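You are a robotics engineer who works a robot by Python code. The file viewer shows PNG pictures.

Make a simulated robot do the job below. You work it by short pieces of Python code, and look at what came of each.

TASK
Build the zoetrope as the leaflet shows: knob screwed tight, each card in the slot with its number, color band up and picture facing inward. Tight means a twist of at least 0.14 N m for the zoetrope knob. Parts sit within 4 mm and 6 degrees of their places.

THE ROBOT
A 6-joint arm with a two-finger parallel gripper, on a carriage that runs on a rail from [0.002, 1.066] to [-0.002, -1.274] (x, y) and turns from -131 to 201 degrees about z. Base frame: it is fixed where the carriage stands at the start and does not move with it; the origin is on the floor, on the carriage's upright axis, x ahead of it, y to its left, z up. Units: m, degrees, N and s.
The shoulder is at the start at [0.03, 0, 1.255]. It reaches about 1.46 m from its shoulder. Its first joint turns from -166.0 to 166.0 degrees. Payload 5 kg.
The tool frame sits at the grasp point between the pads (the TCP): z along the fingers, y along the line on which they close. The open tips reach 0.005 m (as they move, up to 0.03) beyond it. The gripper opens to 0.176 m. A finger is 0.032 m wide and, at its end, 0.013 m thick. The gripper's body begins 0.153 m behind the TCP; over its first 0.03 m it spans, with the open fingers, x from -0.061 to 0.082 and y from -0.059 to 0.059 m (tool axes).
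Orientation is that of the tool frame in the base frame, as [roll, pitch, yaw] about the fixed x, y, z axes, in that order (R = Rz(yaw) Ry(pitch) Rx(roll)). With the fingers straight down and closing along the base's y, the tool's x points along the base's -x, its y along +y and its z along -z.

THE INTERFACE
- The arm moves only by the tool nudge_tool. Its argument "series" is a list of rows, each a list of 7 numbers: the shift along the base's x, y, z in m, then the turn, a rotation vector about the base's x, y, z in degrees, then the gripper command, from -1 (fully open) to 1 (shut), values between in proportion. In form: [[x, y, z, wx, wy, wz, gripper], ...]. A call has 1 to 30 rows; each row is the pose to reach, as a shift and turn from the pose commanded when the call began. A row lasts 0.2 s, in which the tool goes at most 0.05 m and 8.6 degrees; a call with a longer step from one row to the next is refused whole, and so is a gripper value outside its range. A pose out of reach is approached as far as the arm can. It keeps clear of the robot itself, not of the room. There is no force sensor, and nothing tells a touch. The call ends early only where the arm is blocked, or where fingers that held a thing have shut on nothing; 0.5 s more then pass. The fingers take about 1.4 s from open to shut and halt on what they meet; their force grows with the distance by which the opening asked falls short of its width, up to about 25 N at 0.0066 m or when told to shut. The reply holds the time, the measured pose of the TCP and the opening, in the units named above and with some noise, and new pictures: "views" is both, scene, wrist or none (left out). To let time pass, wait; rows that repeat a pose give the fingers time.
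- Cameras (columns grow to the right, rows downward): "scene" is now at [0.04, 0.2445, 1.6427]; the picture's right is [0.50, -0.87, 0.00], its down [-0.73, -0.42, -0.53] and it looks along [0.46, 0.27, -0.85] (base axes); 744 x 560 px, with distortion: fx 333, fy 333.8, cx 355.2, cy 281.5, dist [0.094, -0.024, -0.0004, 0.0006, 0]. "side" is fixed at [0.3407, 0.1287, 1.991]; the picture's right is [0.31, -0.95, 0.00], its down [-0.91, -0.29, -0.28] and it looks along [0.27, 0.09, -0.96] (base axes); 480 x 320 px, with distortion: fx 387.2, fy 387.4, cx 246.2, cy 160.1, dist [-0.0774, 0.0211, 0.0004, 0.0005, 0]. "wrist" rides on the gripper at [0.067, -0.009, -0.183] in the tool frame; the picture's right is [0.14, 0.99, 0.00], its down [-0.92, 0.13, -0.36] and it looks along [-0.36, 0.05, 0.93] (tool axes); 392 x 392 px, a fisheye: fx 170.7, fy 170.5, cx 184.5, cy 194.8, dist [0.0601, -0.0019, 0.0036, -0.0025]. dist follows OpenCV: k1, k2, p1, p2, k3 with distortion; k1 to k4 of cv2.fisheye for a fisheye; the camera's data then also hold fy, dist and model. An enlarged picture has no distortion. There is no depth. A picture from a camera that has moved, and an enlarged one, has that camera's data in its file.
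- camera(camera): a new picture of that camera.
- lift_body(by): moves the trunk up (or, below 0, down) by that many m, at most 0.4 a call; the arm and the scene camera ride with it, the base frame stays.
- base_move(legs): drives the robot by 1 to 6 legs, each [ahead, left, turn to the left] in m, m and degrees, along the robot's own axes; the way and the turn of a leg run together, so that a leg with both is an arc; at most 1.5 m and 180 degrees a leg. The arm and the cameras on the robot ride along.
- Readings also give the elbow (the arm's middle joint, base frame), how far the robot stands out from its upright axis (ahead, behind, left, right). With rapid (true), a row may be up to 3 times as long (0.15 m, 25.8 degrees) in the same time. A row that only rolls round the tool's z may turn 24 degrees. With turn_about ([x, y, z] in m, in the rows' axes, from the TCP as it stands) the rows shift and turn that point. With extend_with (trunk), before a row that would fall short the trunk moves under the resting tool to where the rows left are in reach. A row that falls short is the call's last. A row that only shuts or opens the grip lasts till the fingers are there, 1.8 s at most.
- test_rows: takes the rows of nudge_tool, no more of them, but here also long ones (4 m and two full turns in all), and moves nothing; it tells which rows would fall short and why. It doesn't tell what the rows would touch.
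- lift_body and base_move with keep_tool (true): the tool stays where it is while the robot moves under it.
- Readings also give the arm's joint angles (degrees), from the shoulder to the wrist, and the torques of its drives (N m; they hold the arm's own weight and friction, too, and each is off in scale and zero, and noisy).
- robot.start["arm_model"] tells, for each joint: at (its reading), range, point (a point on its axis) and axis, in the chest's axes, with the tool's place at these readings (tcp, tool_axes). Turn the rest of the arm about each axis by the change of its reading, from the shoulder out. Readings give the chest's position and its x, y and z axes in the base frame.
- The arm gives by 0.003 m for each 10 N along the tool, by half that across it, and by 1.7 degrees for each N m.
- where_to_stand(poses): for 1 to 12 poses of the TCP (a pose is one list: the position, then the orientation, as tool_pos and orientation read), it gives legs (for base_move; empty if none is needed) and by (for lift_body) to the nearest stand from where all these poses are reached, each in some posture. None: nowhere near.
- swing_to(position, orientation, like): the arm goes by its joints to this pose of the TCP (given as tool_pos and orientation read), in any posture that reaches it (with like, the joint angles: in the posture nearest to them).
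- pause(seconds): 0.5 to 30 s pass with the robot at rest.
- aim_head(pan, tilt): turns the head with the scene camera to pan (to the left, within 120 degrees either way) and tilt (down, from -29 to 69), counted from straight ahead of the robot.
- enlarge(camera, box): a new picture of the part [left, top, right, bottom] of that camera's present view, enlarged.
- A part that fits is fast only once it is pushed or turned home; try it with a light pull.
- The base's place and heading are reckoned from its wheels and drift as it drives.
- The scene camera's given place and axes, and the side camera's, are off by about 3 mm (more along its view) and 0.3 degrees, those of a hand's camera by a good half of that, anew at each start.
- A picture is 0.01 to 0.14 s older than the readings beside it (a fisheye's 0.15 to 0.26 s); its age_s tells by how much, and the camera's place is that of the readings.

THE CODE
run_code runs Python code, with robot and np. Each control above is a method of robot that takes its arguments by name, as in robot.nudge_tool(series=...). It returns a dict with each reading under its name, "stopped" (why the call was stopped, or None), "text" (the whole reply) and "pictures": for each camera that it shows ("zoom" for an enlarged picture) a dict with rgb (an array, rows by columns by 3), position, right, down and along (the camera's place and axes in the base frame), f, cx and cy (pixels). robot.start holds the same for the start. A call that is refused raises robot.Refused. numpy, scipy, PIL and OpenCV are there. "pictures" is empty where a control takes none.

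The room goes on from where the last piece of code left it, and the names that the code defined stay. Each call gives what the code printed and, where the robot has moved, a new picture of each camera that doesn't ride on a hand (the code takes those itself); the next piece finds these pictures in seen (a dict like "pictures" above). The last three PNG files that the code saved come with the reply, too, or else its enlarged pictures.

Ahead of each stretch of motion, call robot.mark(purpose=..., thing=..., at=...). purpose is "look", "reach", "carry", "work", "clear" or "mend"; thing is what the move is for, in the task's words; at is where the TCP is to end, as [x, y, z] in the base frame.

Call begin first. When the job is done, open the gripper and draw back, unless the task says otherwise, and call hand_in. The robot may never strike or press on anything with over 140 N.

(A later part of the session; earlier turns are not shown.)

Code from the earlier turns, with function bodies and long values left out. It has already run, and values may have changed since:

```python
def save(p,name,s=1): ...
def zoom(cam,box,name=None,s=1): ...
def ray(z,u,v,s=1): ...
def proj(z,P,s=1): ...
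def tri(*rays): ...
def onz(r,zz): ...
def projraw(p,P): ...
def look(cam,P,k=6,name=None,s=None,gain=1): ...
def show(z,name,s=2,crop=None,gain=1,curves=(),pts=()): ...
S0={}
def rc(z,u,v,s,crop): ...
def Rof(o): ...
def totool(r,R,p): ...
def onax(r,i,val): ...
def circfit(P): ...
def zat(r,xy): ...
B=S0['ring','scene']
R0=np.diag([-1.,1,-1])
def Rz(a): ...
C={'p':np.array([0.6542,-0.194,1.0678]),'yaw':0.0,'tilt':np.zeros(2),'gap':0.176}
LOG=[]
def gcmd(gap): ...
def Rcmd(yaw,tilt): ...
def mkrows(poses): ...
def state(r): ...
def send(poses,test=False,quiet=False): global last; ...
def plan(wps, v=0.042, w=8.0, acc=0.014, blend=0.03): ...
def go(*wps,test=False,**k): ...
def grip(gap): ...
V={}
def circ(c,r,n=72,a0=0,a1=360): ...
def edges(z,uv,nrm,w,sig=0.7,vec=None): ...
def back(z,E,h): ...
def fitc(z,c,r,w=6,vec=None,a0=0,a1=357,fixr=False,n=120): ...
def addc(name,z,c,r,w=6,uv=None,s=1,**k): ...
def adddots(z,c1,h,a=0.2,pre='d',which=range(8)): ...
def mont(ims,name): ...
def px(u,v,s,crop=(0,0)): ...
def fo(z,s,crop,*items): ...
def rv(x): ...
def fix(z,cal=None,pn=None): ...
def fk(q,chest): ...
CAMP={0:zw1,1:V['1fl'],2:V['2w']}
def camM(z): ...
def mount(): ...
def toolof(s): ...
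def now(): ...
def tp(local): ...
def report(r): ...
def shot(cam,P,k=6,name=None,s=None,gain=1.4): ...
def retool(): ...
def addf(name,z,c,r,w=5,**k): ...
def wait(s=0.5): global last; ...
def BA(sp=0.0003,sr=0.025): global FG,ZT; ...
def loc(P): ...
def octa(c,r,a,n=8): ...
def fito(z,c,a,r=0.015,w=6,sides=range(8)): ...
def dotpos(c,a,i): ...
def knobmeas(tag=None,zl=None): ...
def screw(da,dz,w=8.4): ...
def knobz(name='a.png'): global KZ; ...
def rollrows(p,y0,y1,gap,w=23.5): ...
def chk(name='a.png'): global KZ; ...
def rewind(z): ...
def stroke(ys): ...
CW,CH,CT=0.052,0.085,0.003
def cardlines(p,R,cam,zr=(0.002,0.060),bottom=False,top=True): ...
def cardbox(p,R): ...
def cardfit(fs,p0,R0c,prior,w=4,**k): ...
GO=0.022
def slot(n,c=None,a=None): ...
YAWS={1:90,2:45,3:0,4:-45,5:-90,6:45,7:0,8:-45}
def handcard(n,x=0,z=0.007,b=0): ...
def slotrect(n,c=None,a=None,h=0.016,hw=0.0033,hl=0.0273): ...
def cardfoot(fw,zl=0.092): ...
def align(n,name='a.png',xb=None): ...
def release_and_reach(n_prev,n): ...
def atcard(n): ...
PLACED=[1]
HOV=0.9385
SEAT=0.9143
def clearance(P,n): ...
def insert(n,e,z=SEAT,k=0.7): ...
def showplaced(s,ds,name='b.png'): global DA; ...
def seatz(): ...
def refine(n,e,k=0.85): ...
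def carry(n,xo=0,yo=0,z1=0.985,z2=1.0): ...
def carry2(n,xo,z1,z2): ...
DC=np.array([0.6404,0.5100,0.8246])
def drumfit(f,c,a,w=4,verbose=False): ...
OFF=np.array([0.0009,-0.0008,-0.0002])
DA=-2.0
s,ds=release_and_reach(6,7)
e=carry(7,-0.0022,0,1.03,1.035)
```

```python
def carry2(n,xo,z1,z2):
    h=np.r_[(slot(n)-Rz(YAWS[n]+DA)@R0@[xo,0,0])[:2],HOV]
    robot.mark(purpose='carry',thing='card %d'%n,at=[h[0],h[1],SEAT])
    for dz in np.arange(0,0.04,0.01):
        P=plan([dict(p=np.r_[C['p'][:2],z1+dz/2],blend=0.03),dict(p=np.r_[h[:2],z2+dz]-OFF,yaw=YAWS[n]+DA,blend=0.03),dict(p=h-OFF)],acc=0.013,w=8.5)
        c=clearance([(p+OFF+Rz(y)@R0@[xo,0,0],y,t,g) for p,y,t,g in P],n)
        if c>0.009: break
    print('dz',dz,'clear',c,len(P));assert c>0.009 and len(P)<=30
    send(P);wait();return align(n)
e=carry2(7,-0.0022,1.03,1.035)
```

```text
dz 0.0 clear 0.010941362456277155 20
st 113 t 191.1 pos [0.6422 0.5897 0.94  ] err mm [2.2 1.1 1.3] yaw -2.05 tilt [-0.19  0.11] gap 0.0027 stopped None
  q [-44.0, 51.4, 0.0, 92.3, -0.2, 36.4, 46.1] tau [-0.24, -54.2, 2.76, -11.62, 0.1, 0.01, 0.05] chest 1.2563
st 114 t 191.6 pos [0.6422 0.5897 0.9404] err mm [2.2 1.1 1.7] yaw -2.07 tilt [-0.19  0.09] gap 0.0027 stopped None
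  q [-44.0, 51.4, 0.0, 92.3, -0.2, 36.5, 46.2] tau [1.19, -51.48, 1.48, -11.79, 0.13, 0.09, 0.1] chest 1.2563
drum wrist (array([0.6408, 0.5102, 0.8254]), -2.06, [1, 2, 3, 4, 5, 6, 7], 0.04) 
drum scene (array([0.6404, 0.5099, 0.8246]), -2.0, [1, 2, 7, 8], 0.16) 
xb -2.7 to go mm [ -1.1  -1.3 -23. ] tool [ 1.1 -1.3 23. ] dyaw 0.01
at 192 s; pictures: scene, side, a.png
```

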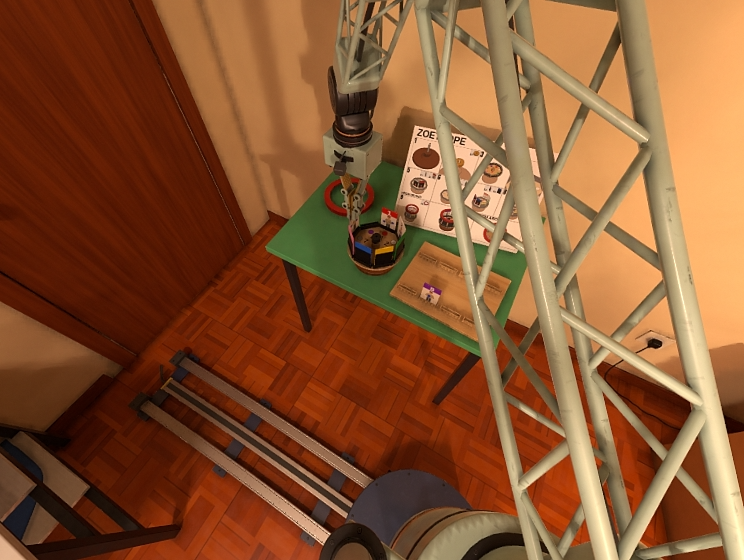

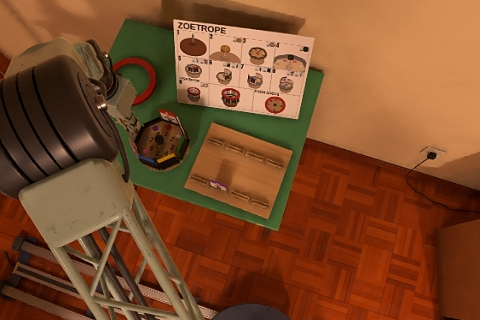

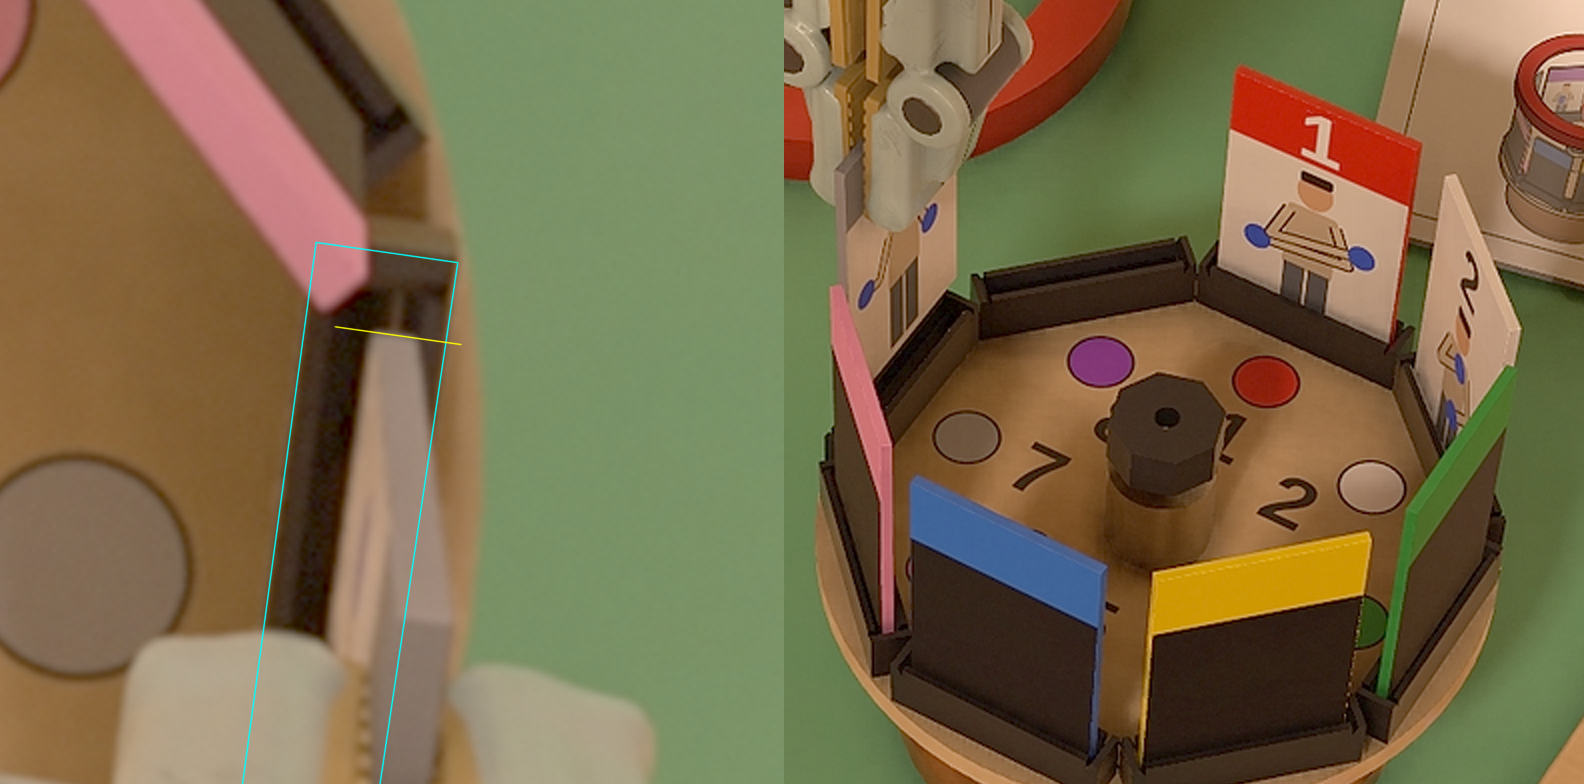

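```python
e2=insert(7,e,0.9146,0.62)
```

```text
st 115 t 193.2 pos [0.6401 0.5872 0.915 ] err mm [ 0.8 -0.5  0.4] yaw -1.94 tilt [-0.31  0.08] gap 0.0027 stopped None
  q [-44.0, 52.9, 0.0, 92.7, -0.3, 34.6, 46.3] tau [0.66, -53.08, 1.81, -12.16, 0.12, 0.25, -0.15] chest 1.2563
st 116 t 193.7 pos [0.6401 0.5872 0.9151] err mm [ 0.8 -0.5  0.5] yaw -1.94 tilt [-0.31  0.06] gap 0.0027 stopped None
  q [-44.0, 52.9, 0.0, 92.7, -0.3, 34.6, 46.3] tau [-0.42, -53.12, 1.62, -10.94, -0.03, 0.05, 0.0] chest 1.2563
drum wrist (array([0.6407, 0.5087, 0.8249]), -1.42, [1, 2, 3, 4, 5, 6, 7], 0.06) 
drum scene (array([0.6404, 0.5098, 0.8246]), -1.5, [1, 2, 7, 8], 0.16) 
xb -2.7 to go mm [-0.  -0.1  1.8] tool [ 0.  -0.1 -1.8] dyaw 0.52
at 194 s; pictures: scene, side, a.png
```

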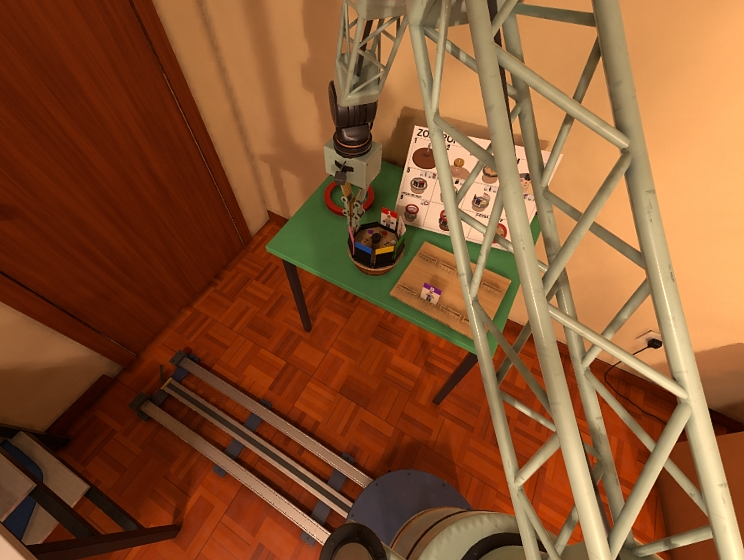

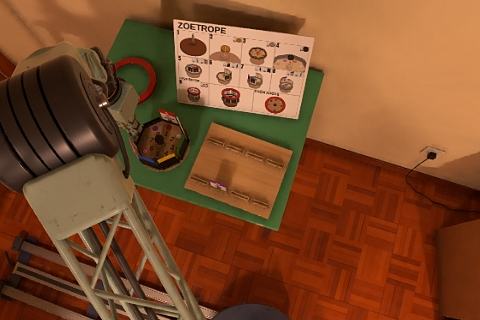

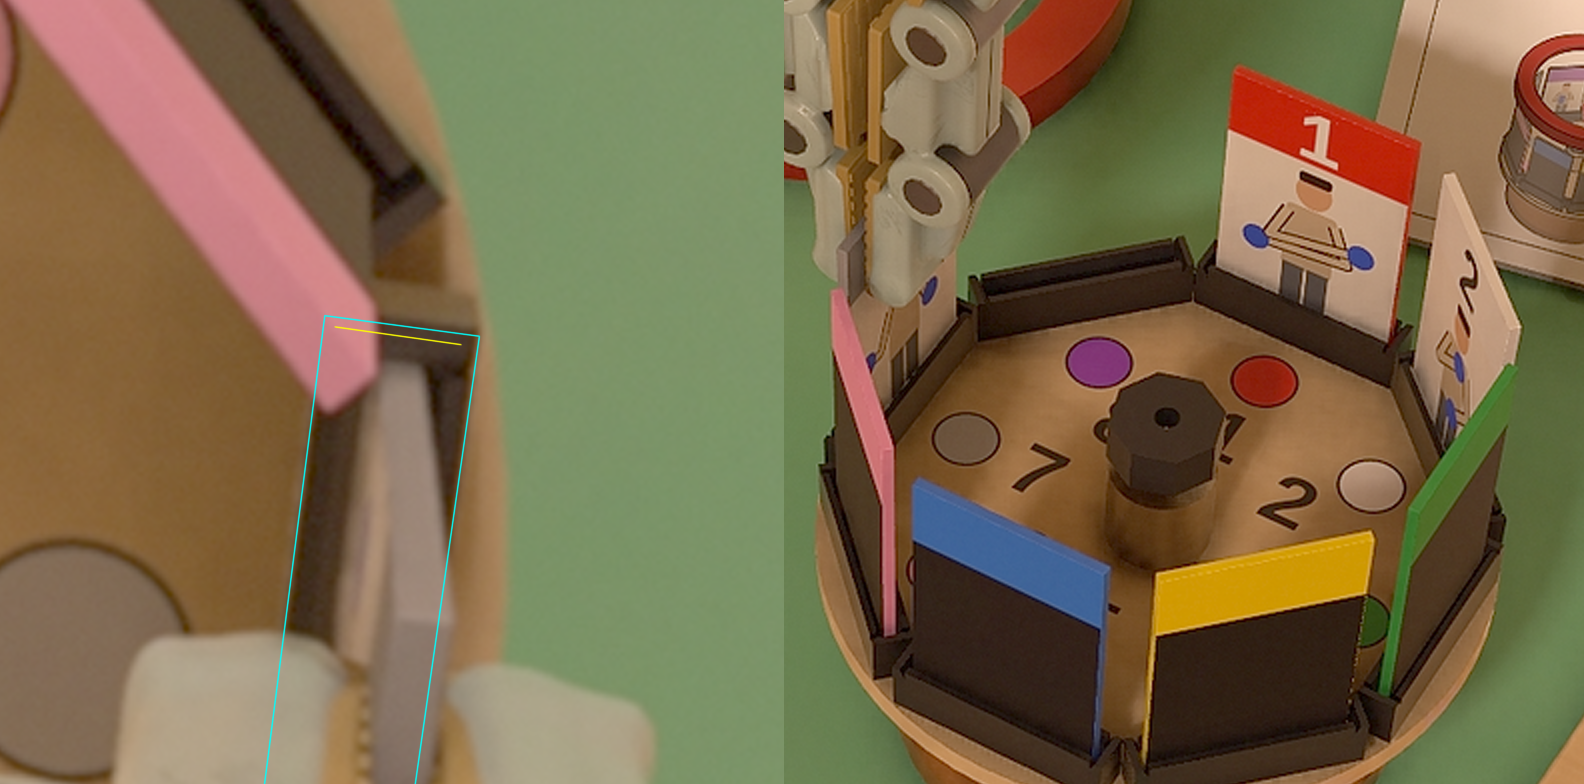

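```python
PLACED.append(7);DA=-1.5
s,ds=release_and_reach(7,8);showplaced(s,ds)
```

```text
st 117 t 194.4 pos [0.6401 0.5872 0.9151] err mm [ 0.8 -0.5  0.5] yaw -1.93 tilt [-0.31  0.06] gap 0.0219 stopped None
  q [-44.0, 52.9, 0.0, 92.6, -0.3, 34.6, 46.3] tau [2.98, -52.38, 2.1, -12.47, 0.12, -0.02, -0.09] chest 1.2563
st 118 t 198.4 pos [0.569  0.2949 0.8635] err mm [1.7 0.1 1.8] yaw -92.86 tilt [ 0.25 -0.01] gap 0.0219 stopped None
  q [-28.7, 48.0, 0.0, 125.1, 0.9, 6.9, 120.7] tau [1.25, -43.31, 1.75, -4.84, -0.06, 0.0, 0.12] chest 1.2563
st 119 t 198.9 pos [0.5692 0.295  0.8636] err mm [1.9 0.1 1.9] yaw -92.83 tilt [ 0.26 -0.04] gap 0.0219 stopped None
  q [-28.7, 48.0, 0.0, 125.2, 0.9, 6.8, 120.7] tau [-0.34, -43.88, 0.83, -3.22, -0.02, 0.11, -0.09] chest 1.2563
drum (array([0.6404, 0.5098, 0.8246]), -1.5, [1, 2, 7, 8], 0.16)
at 199 s; pictures: scene, side, a.png, b.png
```

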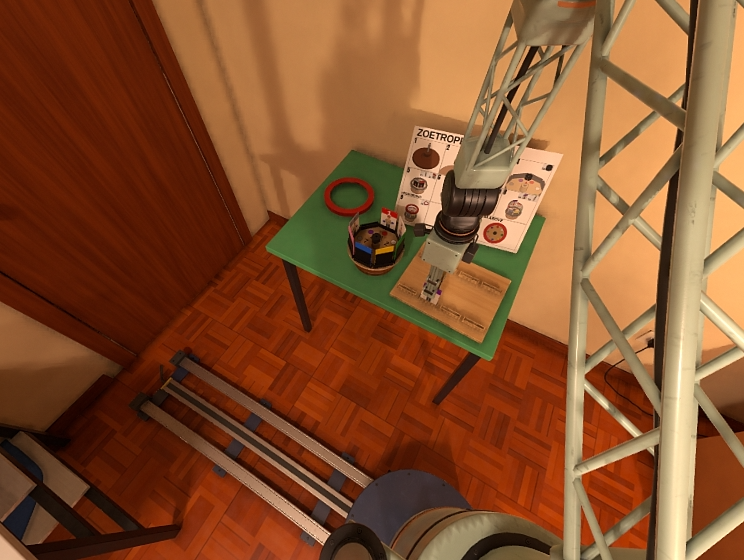

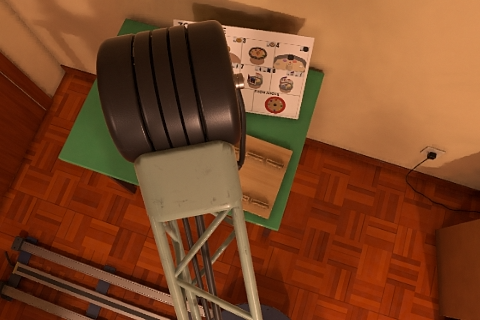

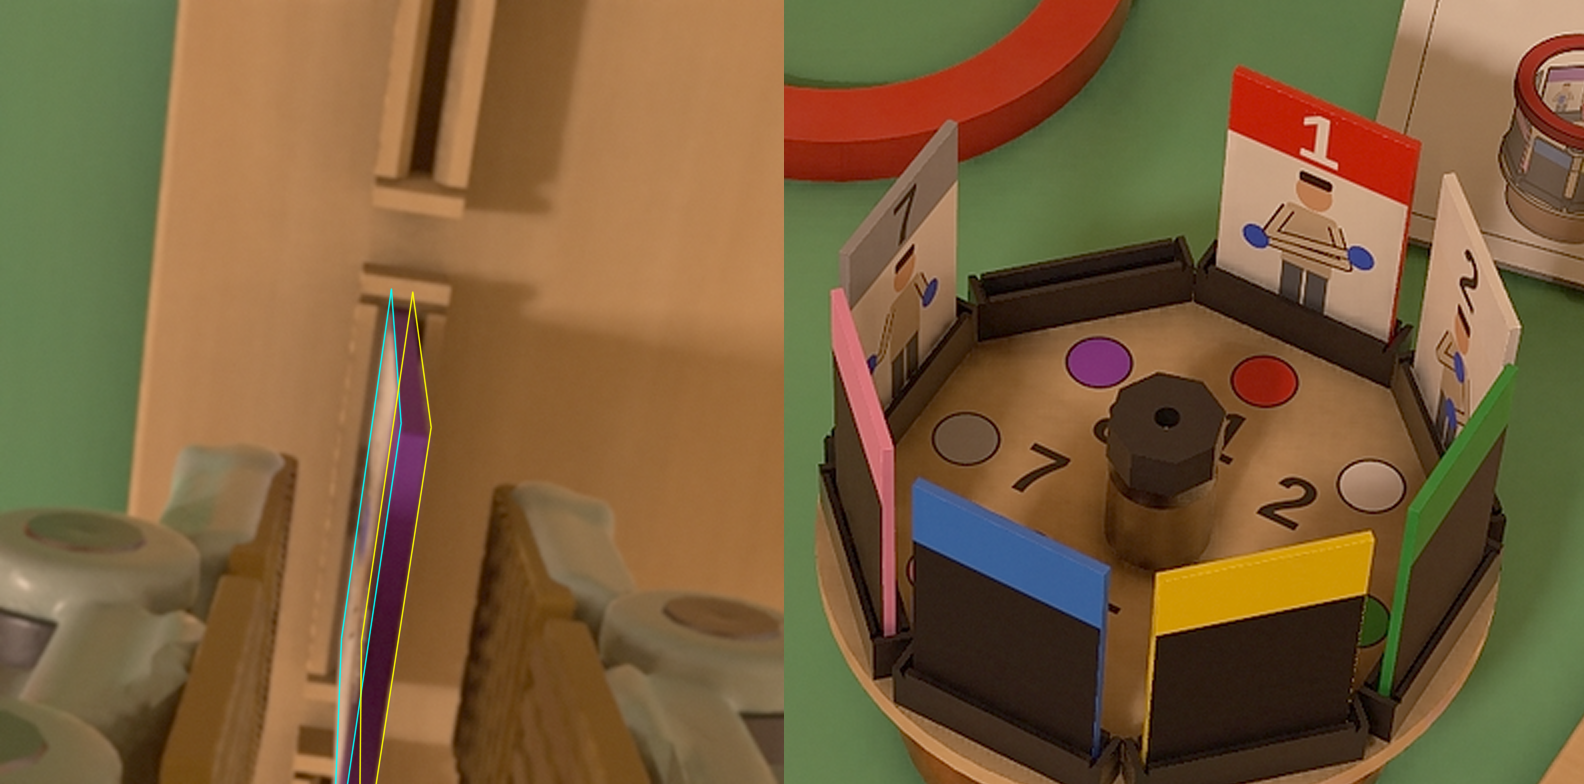

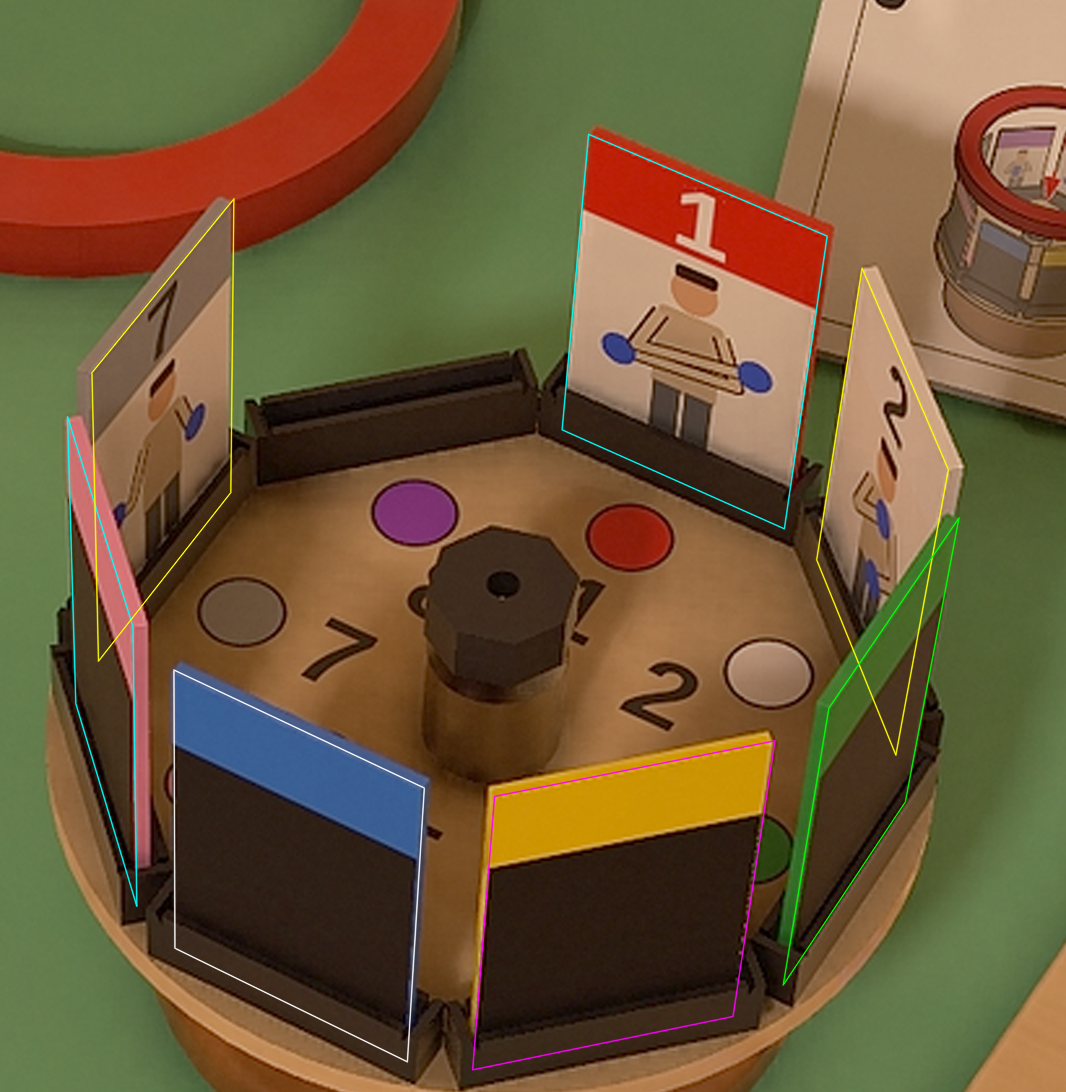

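```python
V['ringS']=shot('scene',[0.838,0.725,0.775],6)
sz=seatz();e=carry(8,-0.0012,0,1.03,1.04)
```

```text
st 120 t 199.6 pos [0.5692 0.295  0.8636] err mm [1.9 0.1 1.9] yaw -92.82 tilt [ 0.26 -0.04] gap 0.0027 stopped None
  q [-28.7, 48.0, 0.0, 125.1, 0.9, 6.8, 120.7] tau [-0.39, -41.62, 2.09, -5.3, 0.08, 0.0, 0.09] chest 1.2563
dz 0.0 clear 0.009868198798075246 17
st 121 t 203.3 pos [0.6946 0.5654 0.9372] err mm [-0.4  0.3 -1.5] yaw -46.50 tilt [-0.09  0.17] gap 0.0027 stopped None
  q [-40.4, 52.9, 0.0, 88.6, -0.1, 38.7, 87.0] tau [0.44, -52.81, 1.18, -12.05, -0.18, 0.27, 0.15] chest 1.2563
st 122 t 203.8 pos [0.6945 0.5654 0.9375] err mm [-0.5  0.2 -1.2] yaw -46.52 tilt [-0.1   0.14] gap 0.0027 stopped None
  q [-40.4, 52.9, 0.0, 88.6, -0.1, 38.7, 87.0] tau [1.79, -53.46, 2.3, -10.23, 0.12, 0.03, -0.03] chest 1.2563
drum wrist (array([0.6408, 0.5104, 0.8246]), -1.49, [2, 3, 4, 5, 6, 7, 8], 0.03) 
drum scene (array([0.6404, 0.5098, 0.8246]), -1.5, [1, 2, 7, 8], 0.16) 
xb -1.6 to go mm [  1.9  -0.1 -20.9] tool [-1.4  1.3 20.9] dyaw 0.03
at 204 s; pictures: scene, side, a.png
```

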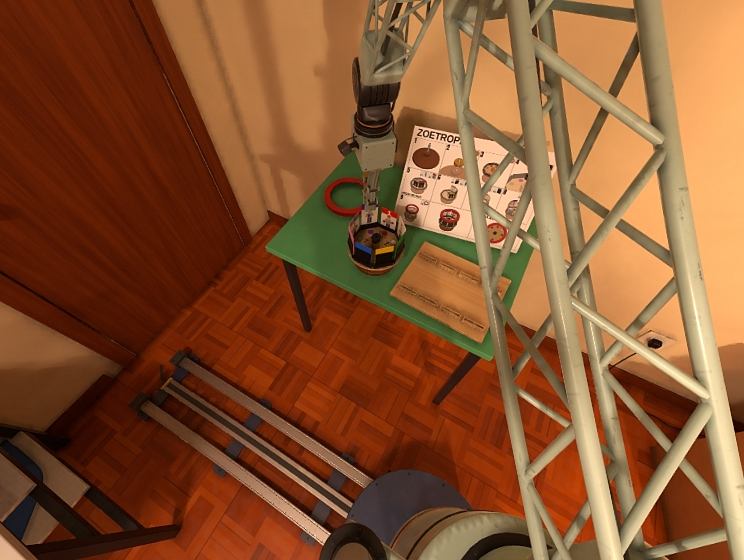

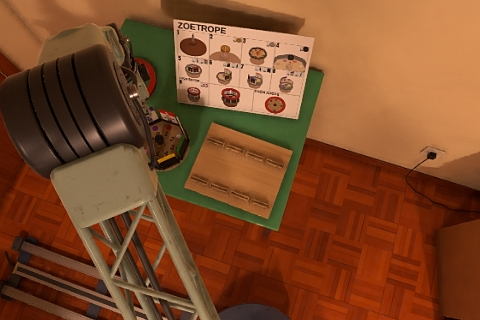

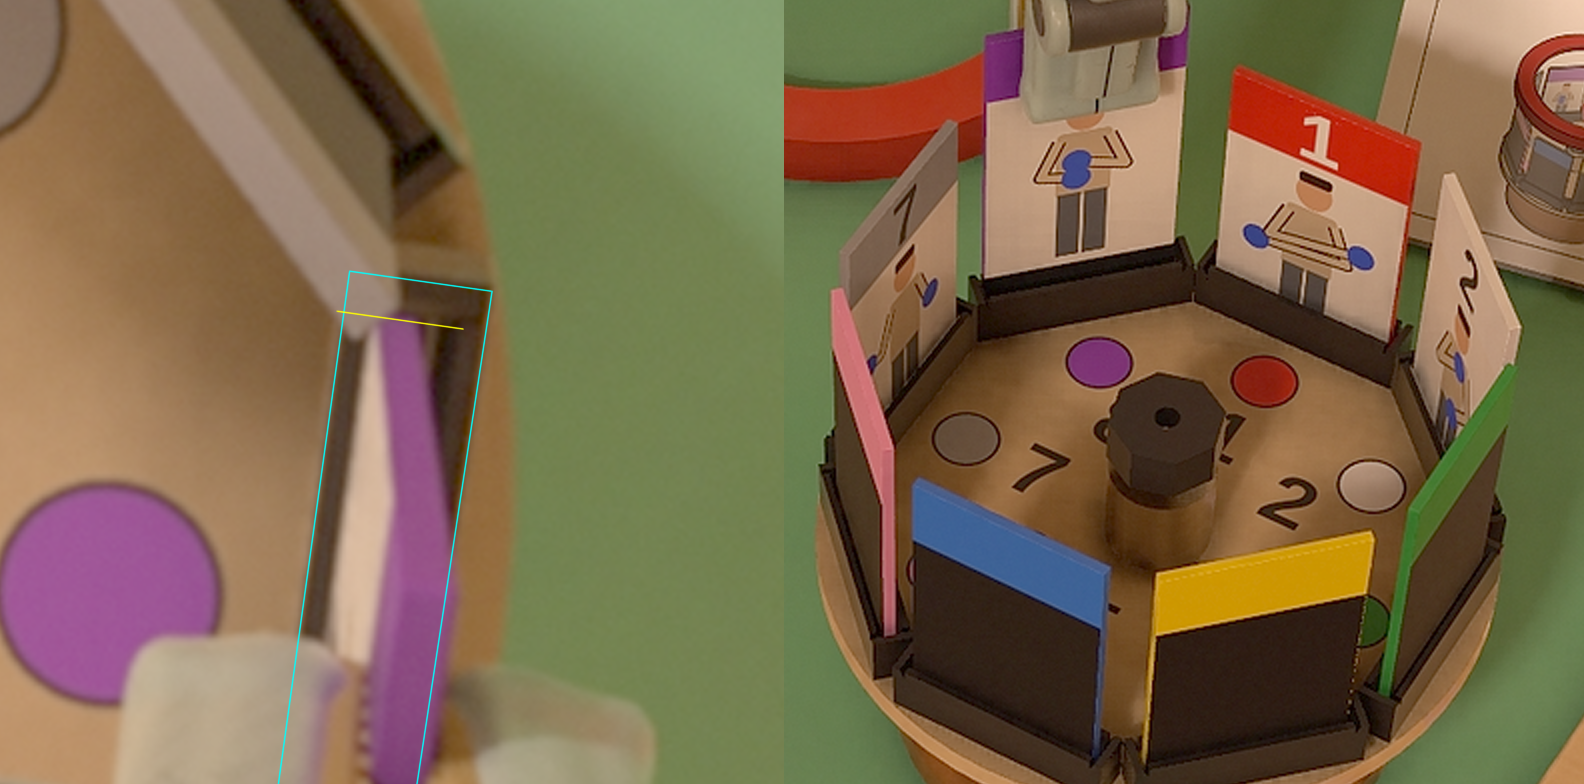

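```python
e2=insert(8,e,0.9162,0.62)
fr=fix(V['ringS'])
for h in (0.774,0.776):
    c0=onz(ray(fix(B),*proj(B,np.array([0.836,0.7295,0.768]))),h)
    print(h,'scene in',fitc(fr,c0,0.0705,3,a0=130,a1=300),'out',fitc(fr,c0,0.092,3,a0=-50,a1=120))
    for n in ('1ring','2ring'): print(n,fitc(fix(V[n]),c0,0.0705,4,a0=170,a1=320))
    print('16',fitc(fix(V['16ring']),c0,0.0705,4,a0=130,a1=230))
```

```text
st 123 t 205.3 pos [0.6954 0.5649 0.9157] err mm [-0.8 -0.2 -0.5] yaw -46.58 tilt [-0.04  0.2 ] gap 0.0027 stopped None
  q [-40.3, 54.4, 0.0, 88.3, -0.1, 37.5, 87.0] tau [-0.21, -53.72, 0.99, -11.29, -0.17, -0.21, 0.31] chest 1.2563
st 124 t 205.8 pos [0.6952 0.5647 0.9159] err mm [-1.  -0.3 -0.3] yaw -46.58 tilt [-0.03  0.19] gap 0.0027 stopped None
  q [-40.3, 54.4, 0.0, 88.4, -0.1, 37.4, 87.0] tau [1.99, -55.27, 0.32, -10.47, -0.03, -0.08, 0.05] chest 1.2563
drum wrist (array([0.6395, 0.5097, 0.8245]), -1.39, [2, 3, 4, 5, 6, 7, 8], 0.02) 
drum scene (array([0.6405, 0.5099, 0.8246]), -1.35, [1, 2, 7, 8], 0.16) 
xb -1.6 to go mm [-0.1 -0.1  0.6] tool [ 0.  -0.2 -0.6] dyaw 0.19
0.774 scene in (array([0.8385, 0.7229, 0.774 ]), np.float64(0.07090121331900062), 0.9833333333333333) out (array([0.8385, 0.7228, 0.774 ]), np.float64(0.09225363880108772), 1.0)
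1ring (array([0.8384, 0.7233, 0.774 ]), np.float64(0.07032927185630346), 1.0)
2ring (array([0.8364, 0.7223, 0.774 ]), np.float64(0.0688601992755359), 0.6583333333333333)
16 (array([0.8388, 0.7223, 0.774 ]), np.float64(0.0706613398447495), 1.0)
0.776 scene in (array([0.8367, 0.7218, 0.776 ]), np.float64(0.07073850530566299), 0.9833333333333333) out (array([0.8367, 0.7217, 0.776 ]), np.float64(0.09204193091247002), 1.0)
1ring (array([0.8375, 0.7209, 0.776 ]), np.float64(0.06997816155357697), 1.0)
2ring (array([0.8352, 0.7207, 0.776 ]), np.float64(0.06834932232964157), 0.6583333333333333)
16 (array([0.8363, 0.7223, 0.776 ]), np.float64(0.07007249852028039), 1.0)
at 206 s; pictures: scene, side, a.png
```

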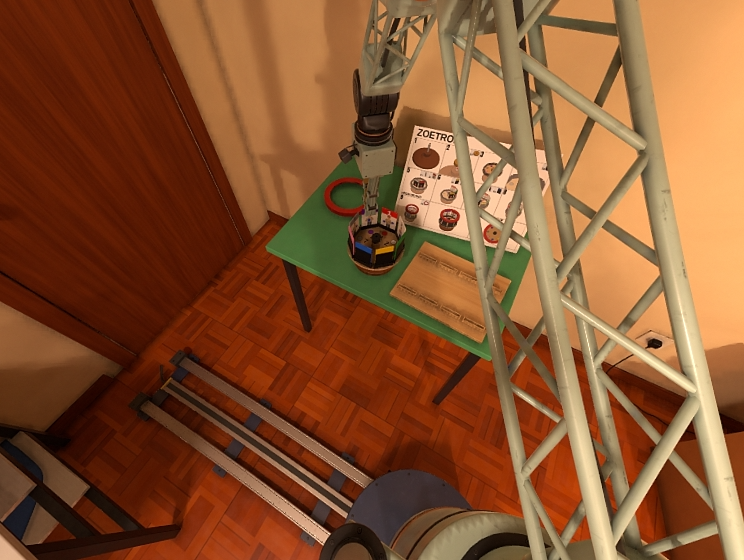

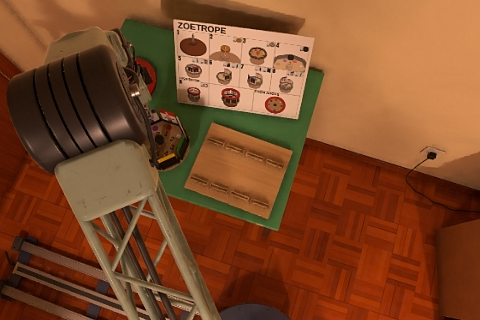

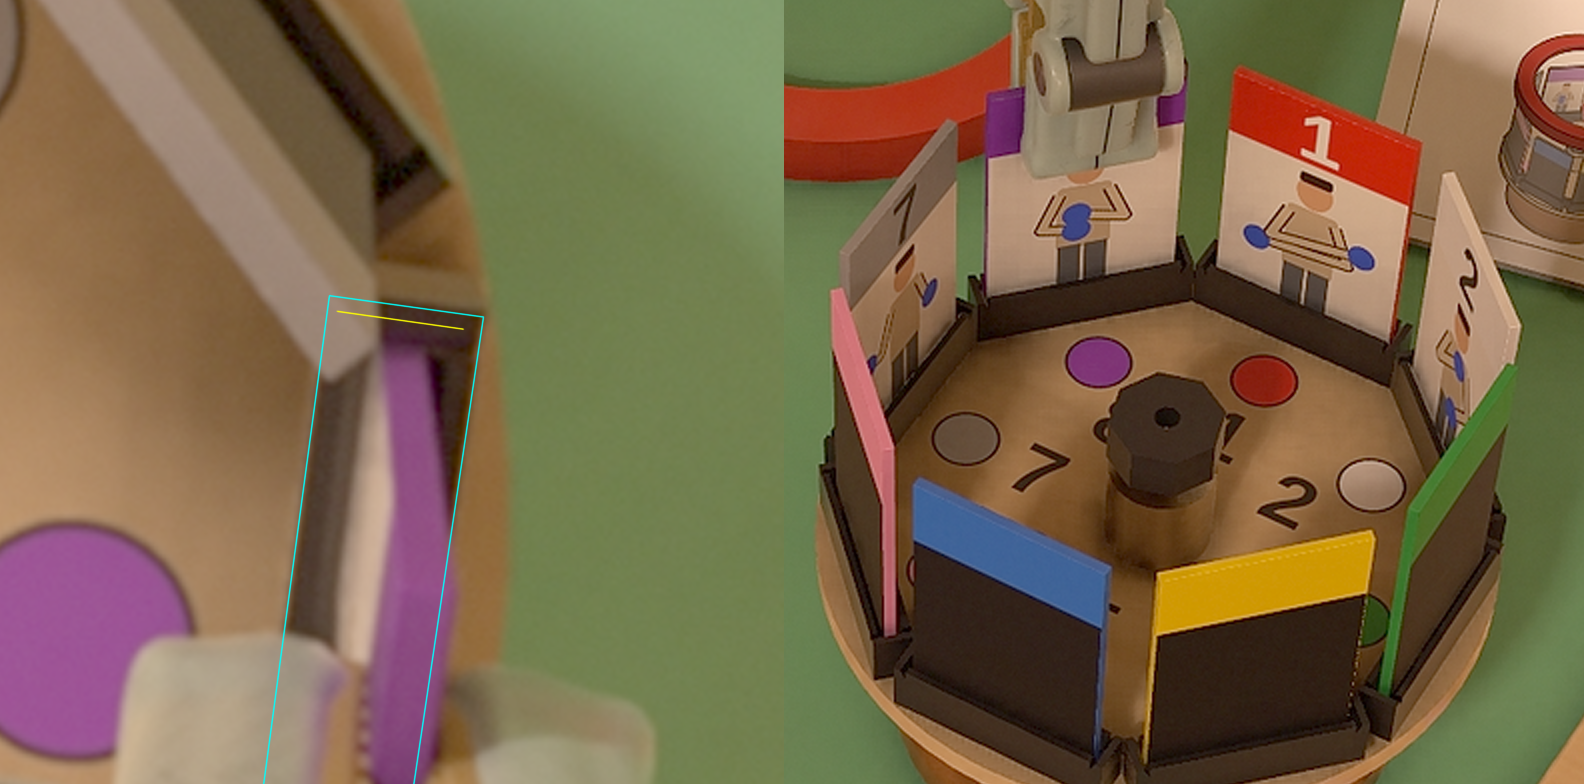

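```python
PLACED.append(8);DA=-1.36
robot.mark(purpose='clear',thing='card 8',at=[*C['p'][:2],0.97])
grip(GO)
RC=np.array([0.838,0.7226,0.7745]);ry=C['yaw'];uy=Rz(ry)@[0,1,0];rg=np.r_[(RC-0.0806*uy)[:2],0.7905];print(rg)
robot.mark(purpose='reach',thing='ring',at=list(rg))
go(dict(p=np.r_[C['p'][:2],0.98],blend=0.03),dict(p=np.r_[rg[:2],0.95]-OFF,gap=0.048,blend=0.055),dict(p=np.r_[rg[:2],0.815]-OFF))
wait()
w=shot('wrist',RC-0.04*uy,2.6);s=shot('scene',DC+[0,0,0.05],6);ds=drumfit(fix(s),DC,DA,3);print(ds);showplaced(s,ds)
print(fitc(fix(w),RC,0.0708,5,a0=60,a1=200),fitc(fix(w),RC,0.0922,5,a0=60,a1=200))
show(fix(w),'a.png',2.5,gain=1.4,curves=[circ(RC,0.0708),circ(RC,0.0922)]);
```

```text
st 125 t 206.6 pos [0.697  0.5649 0.916 ] err mm [ 0.8 -0.2 -0.2] yaw -46.57 tilt [-0.08  0.17] gap 0.0221 stopped None
  q [-40.3, 54.4, 0.0, 88.4, -0.1, 37.4, 86.9] tau [1.3, -56.24, 1.67, -12.03, 0.06, 0.08, 0.0] chest 1.2563
[0.7796 0.6671 0.7905]
st 126 t 209.3 pos [0.7807 0.6691 0.8164] err mm [2.1 1.2 1.2] yaw -46.66 tilt [-0.06  0.1 ] gap 0.0472 stopped None
  q [-41.7, 70.4, 0.0, 61.7, -0.1, 48.1, 88.4] tau [0.51, -62.0, 2.22, -12.35, -0.04, 0.0, 0.05] chest 1.2563
st 127 t 209.8 pos [0.7807 0.669  0.8163] err mm [2.  1.1 1.1] yaw -46.66 tilt [-0.02  0.06] gap 0.0472 stopped None
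  q [-41.7, 70.3, 0.0, 61.8, -0.1, 47.9, 88.4] tau [-0.73, -61.56, 2.76, -13.64, -0.17, 0.43, 0.11] chest 1.2563
(array([0.6405, 0.5099, 0.8246]), -1.49, [1, 2, 7, 8], 0.16)
(array([0.8353, 0.7229, 0.7745]), np.float64(0.06826245641833326), 1.0) (array([0.8381, 0.7207, 0.7745]), np.float64(0.09375289527663025), 0.9083333333333333)
at 210 s; pictures: scene, side, b.png, a.png
```

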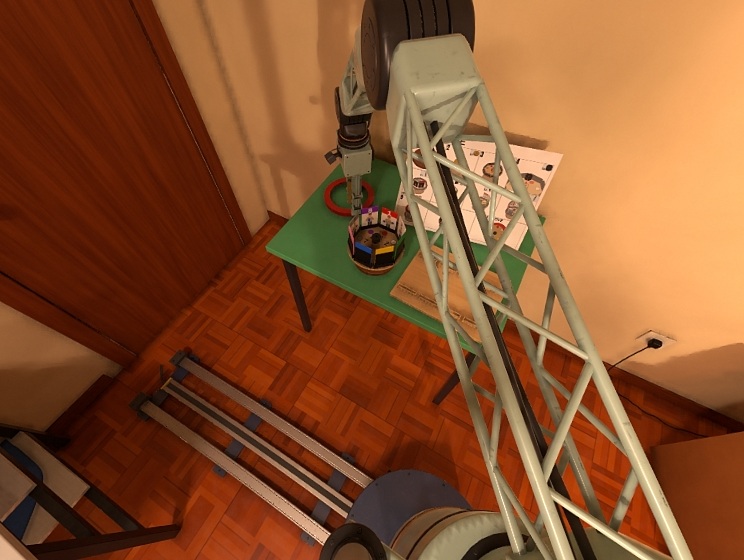

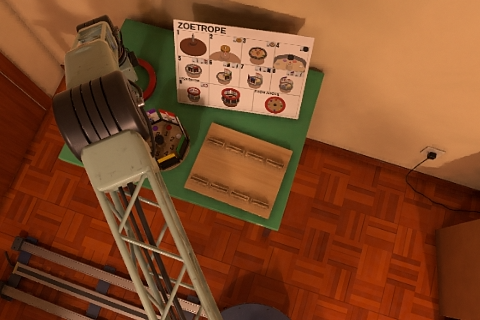

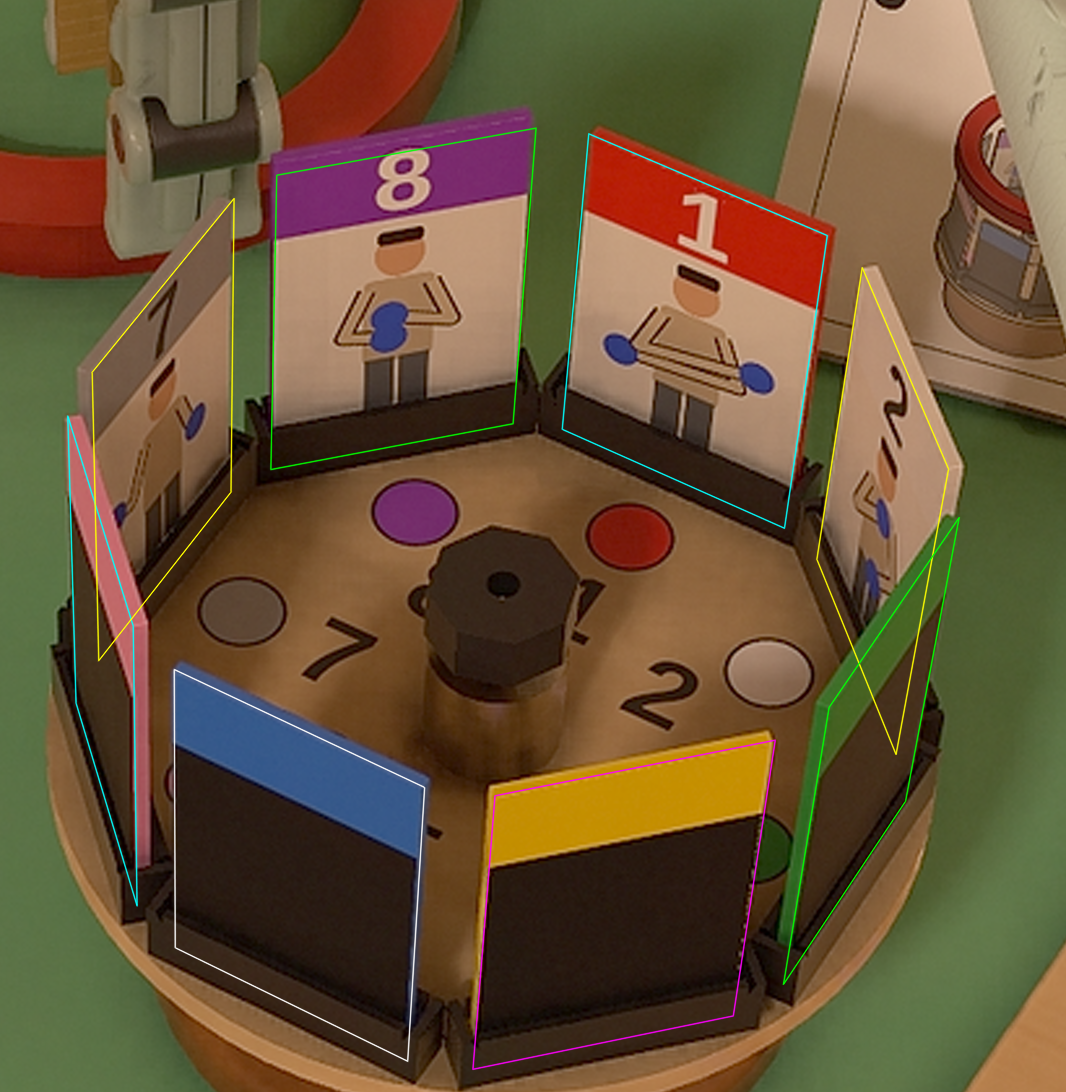

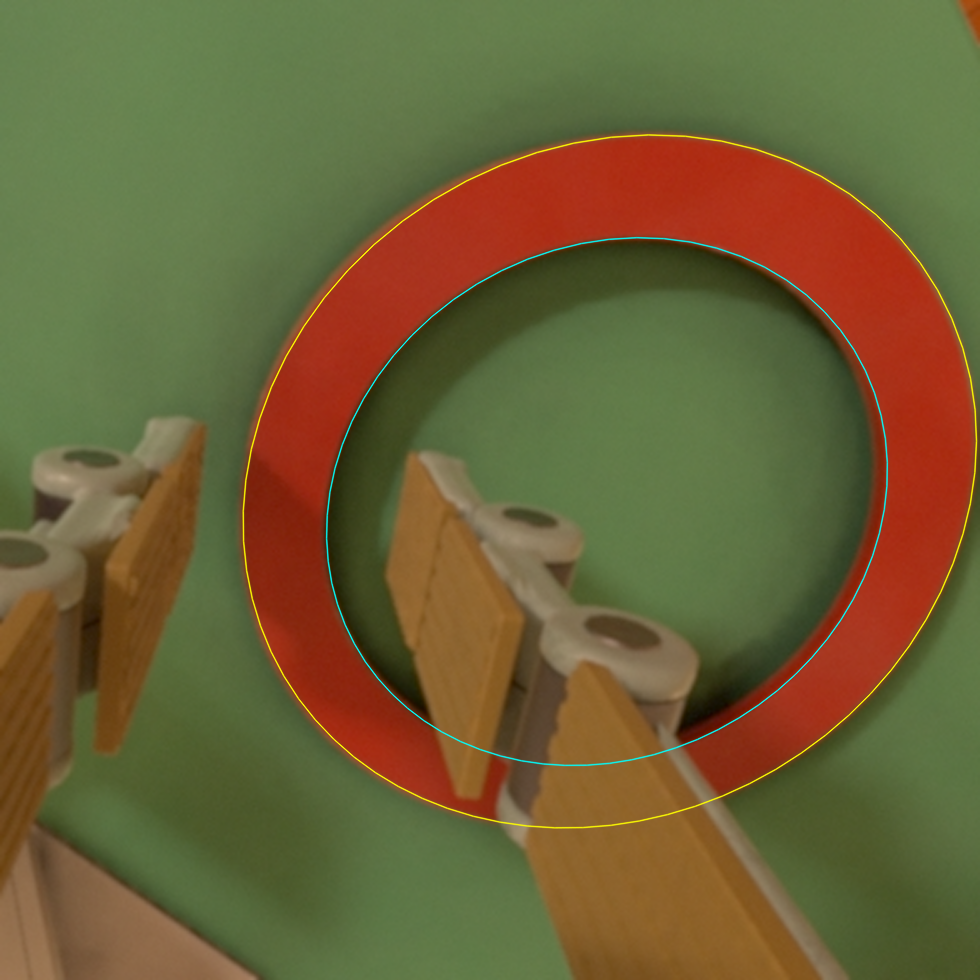

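```python
w8=shot('wrist',slot(8)+[0,0,0.05],4.5);d8=shot('side',DC+[0,0,0.05],5)
cb=[];
for m in (7,8,1): cb+=cardbox(slot(m,ds[0],ds[1])+[0,0,CH],Rz(ds[1]-45*(m-1)))[1:]
show(fix(w8),'a.png',2.5,gain=1.6,curves=cb);print(w8['f'],projraw(CAMP[len(LOG)],slot(8)+[0,0,0.085]))
show(fix(d8),'b.png',3,gain=1.5,curves=[cardbox(slot(m,ds[0],ds[1])+[0,0,CH],Rz(ds[1]-45*(m-1)))[0] for m in range(1,9)])
mont([show(fix(s),None,6,crop=[255,100,395,270],gain=1.7),show(fix(S0['rackL','scene']),None,6,crop=[300,330,455,500],gain=1.5)],'c.png')
```

```text
383.8 [ 27.337  230.7942]
at 210 s; pictures: a.png, b.png, c.png
```

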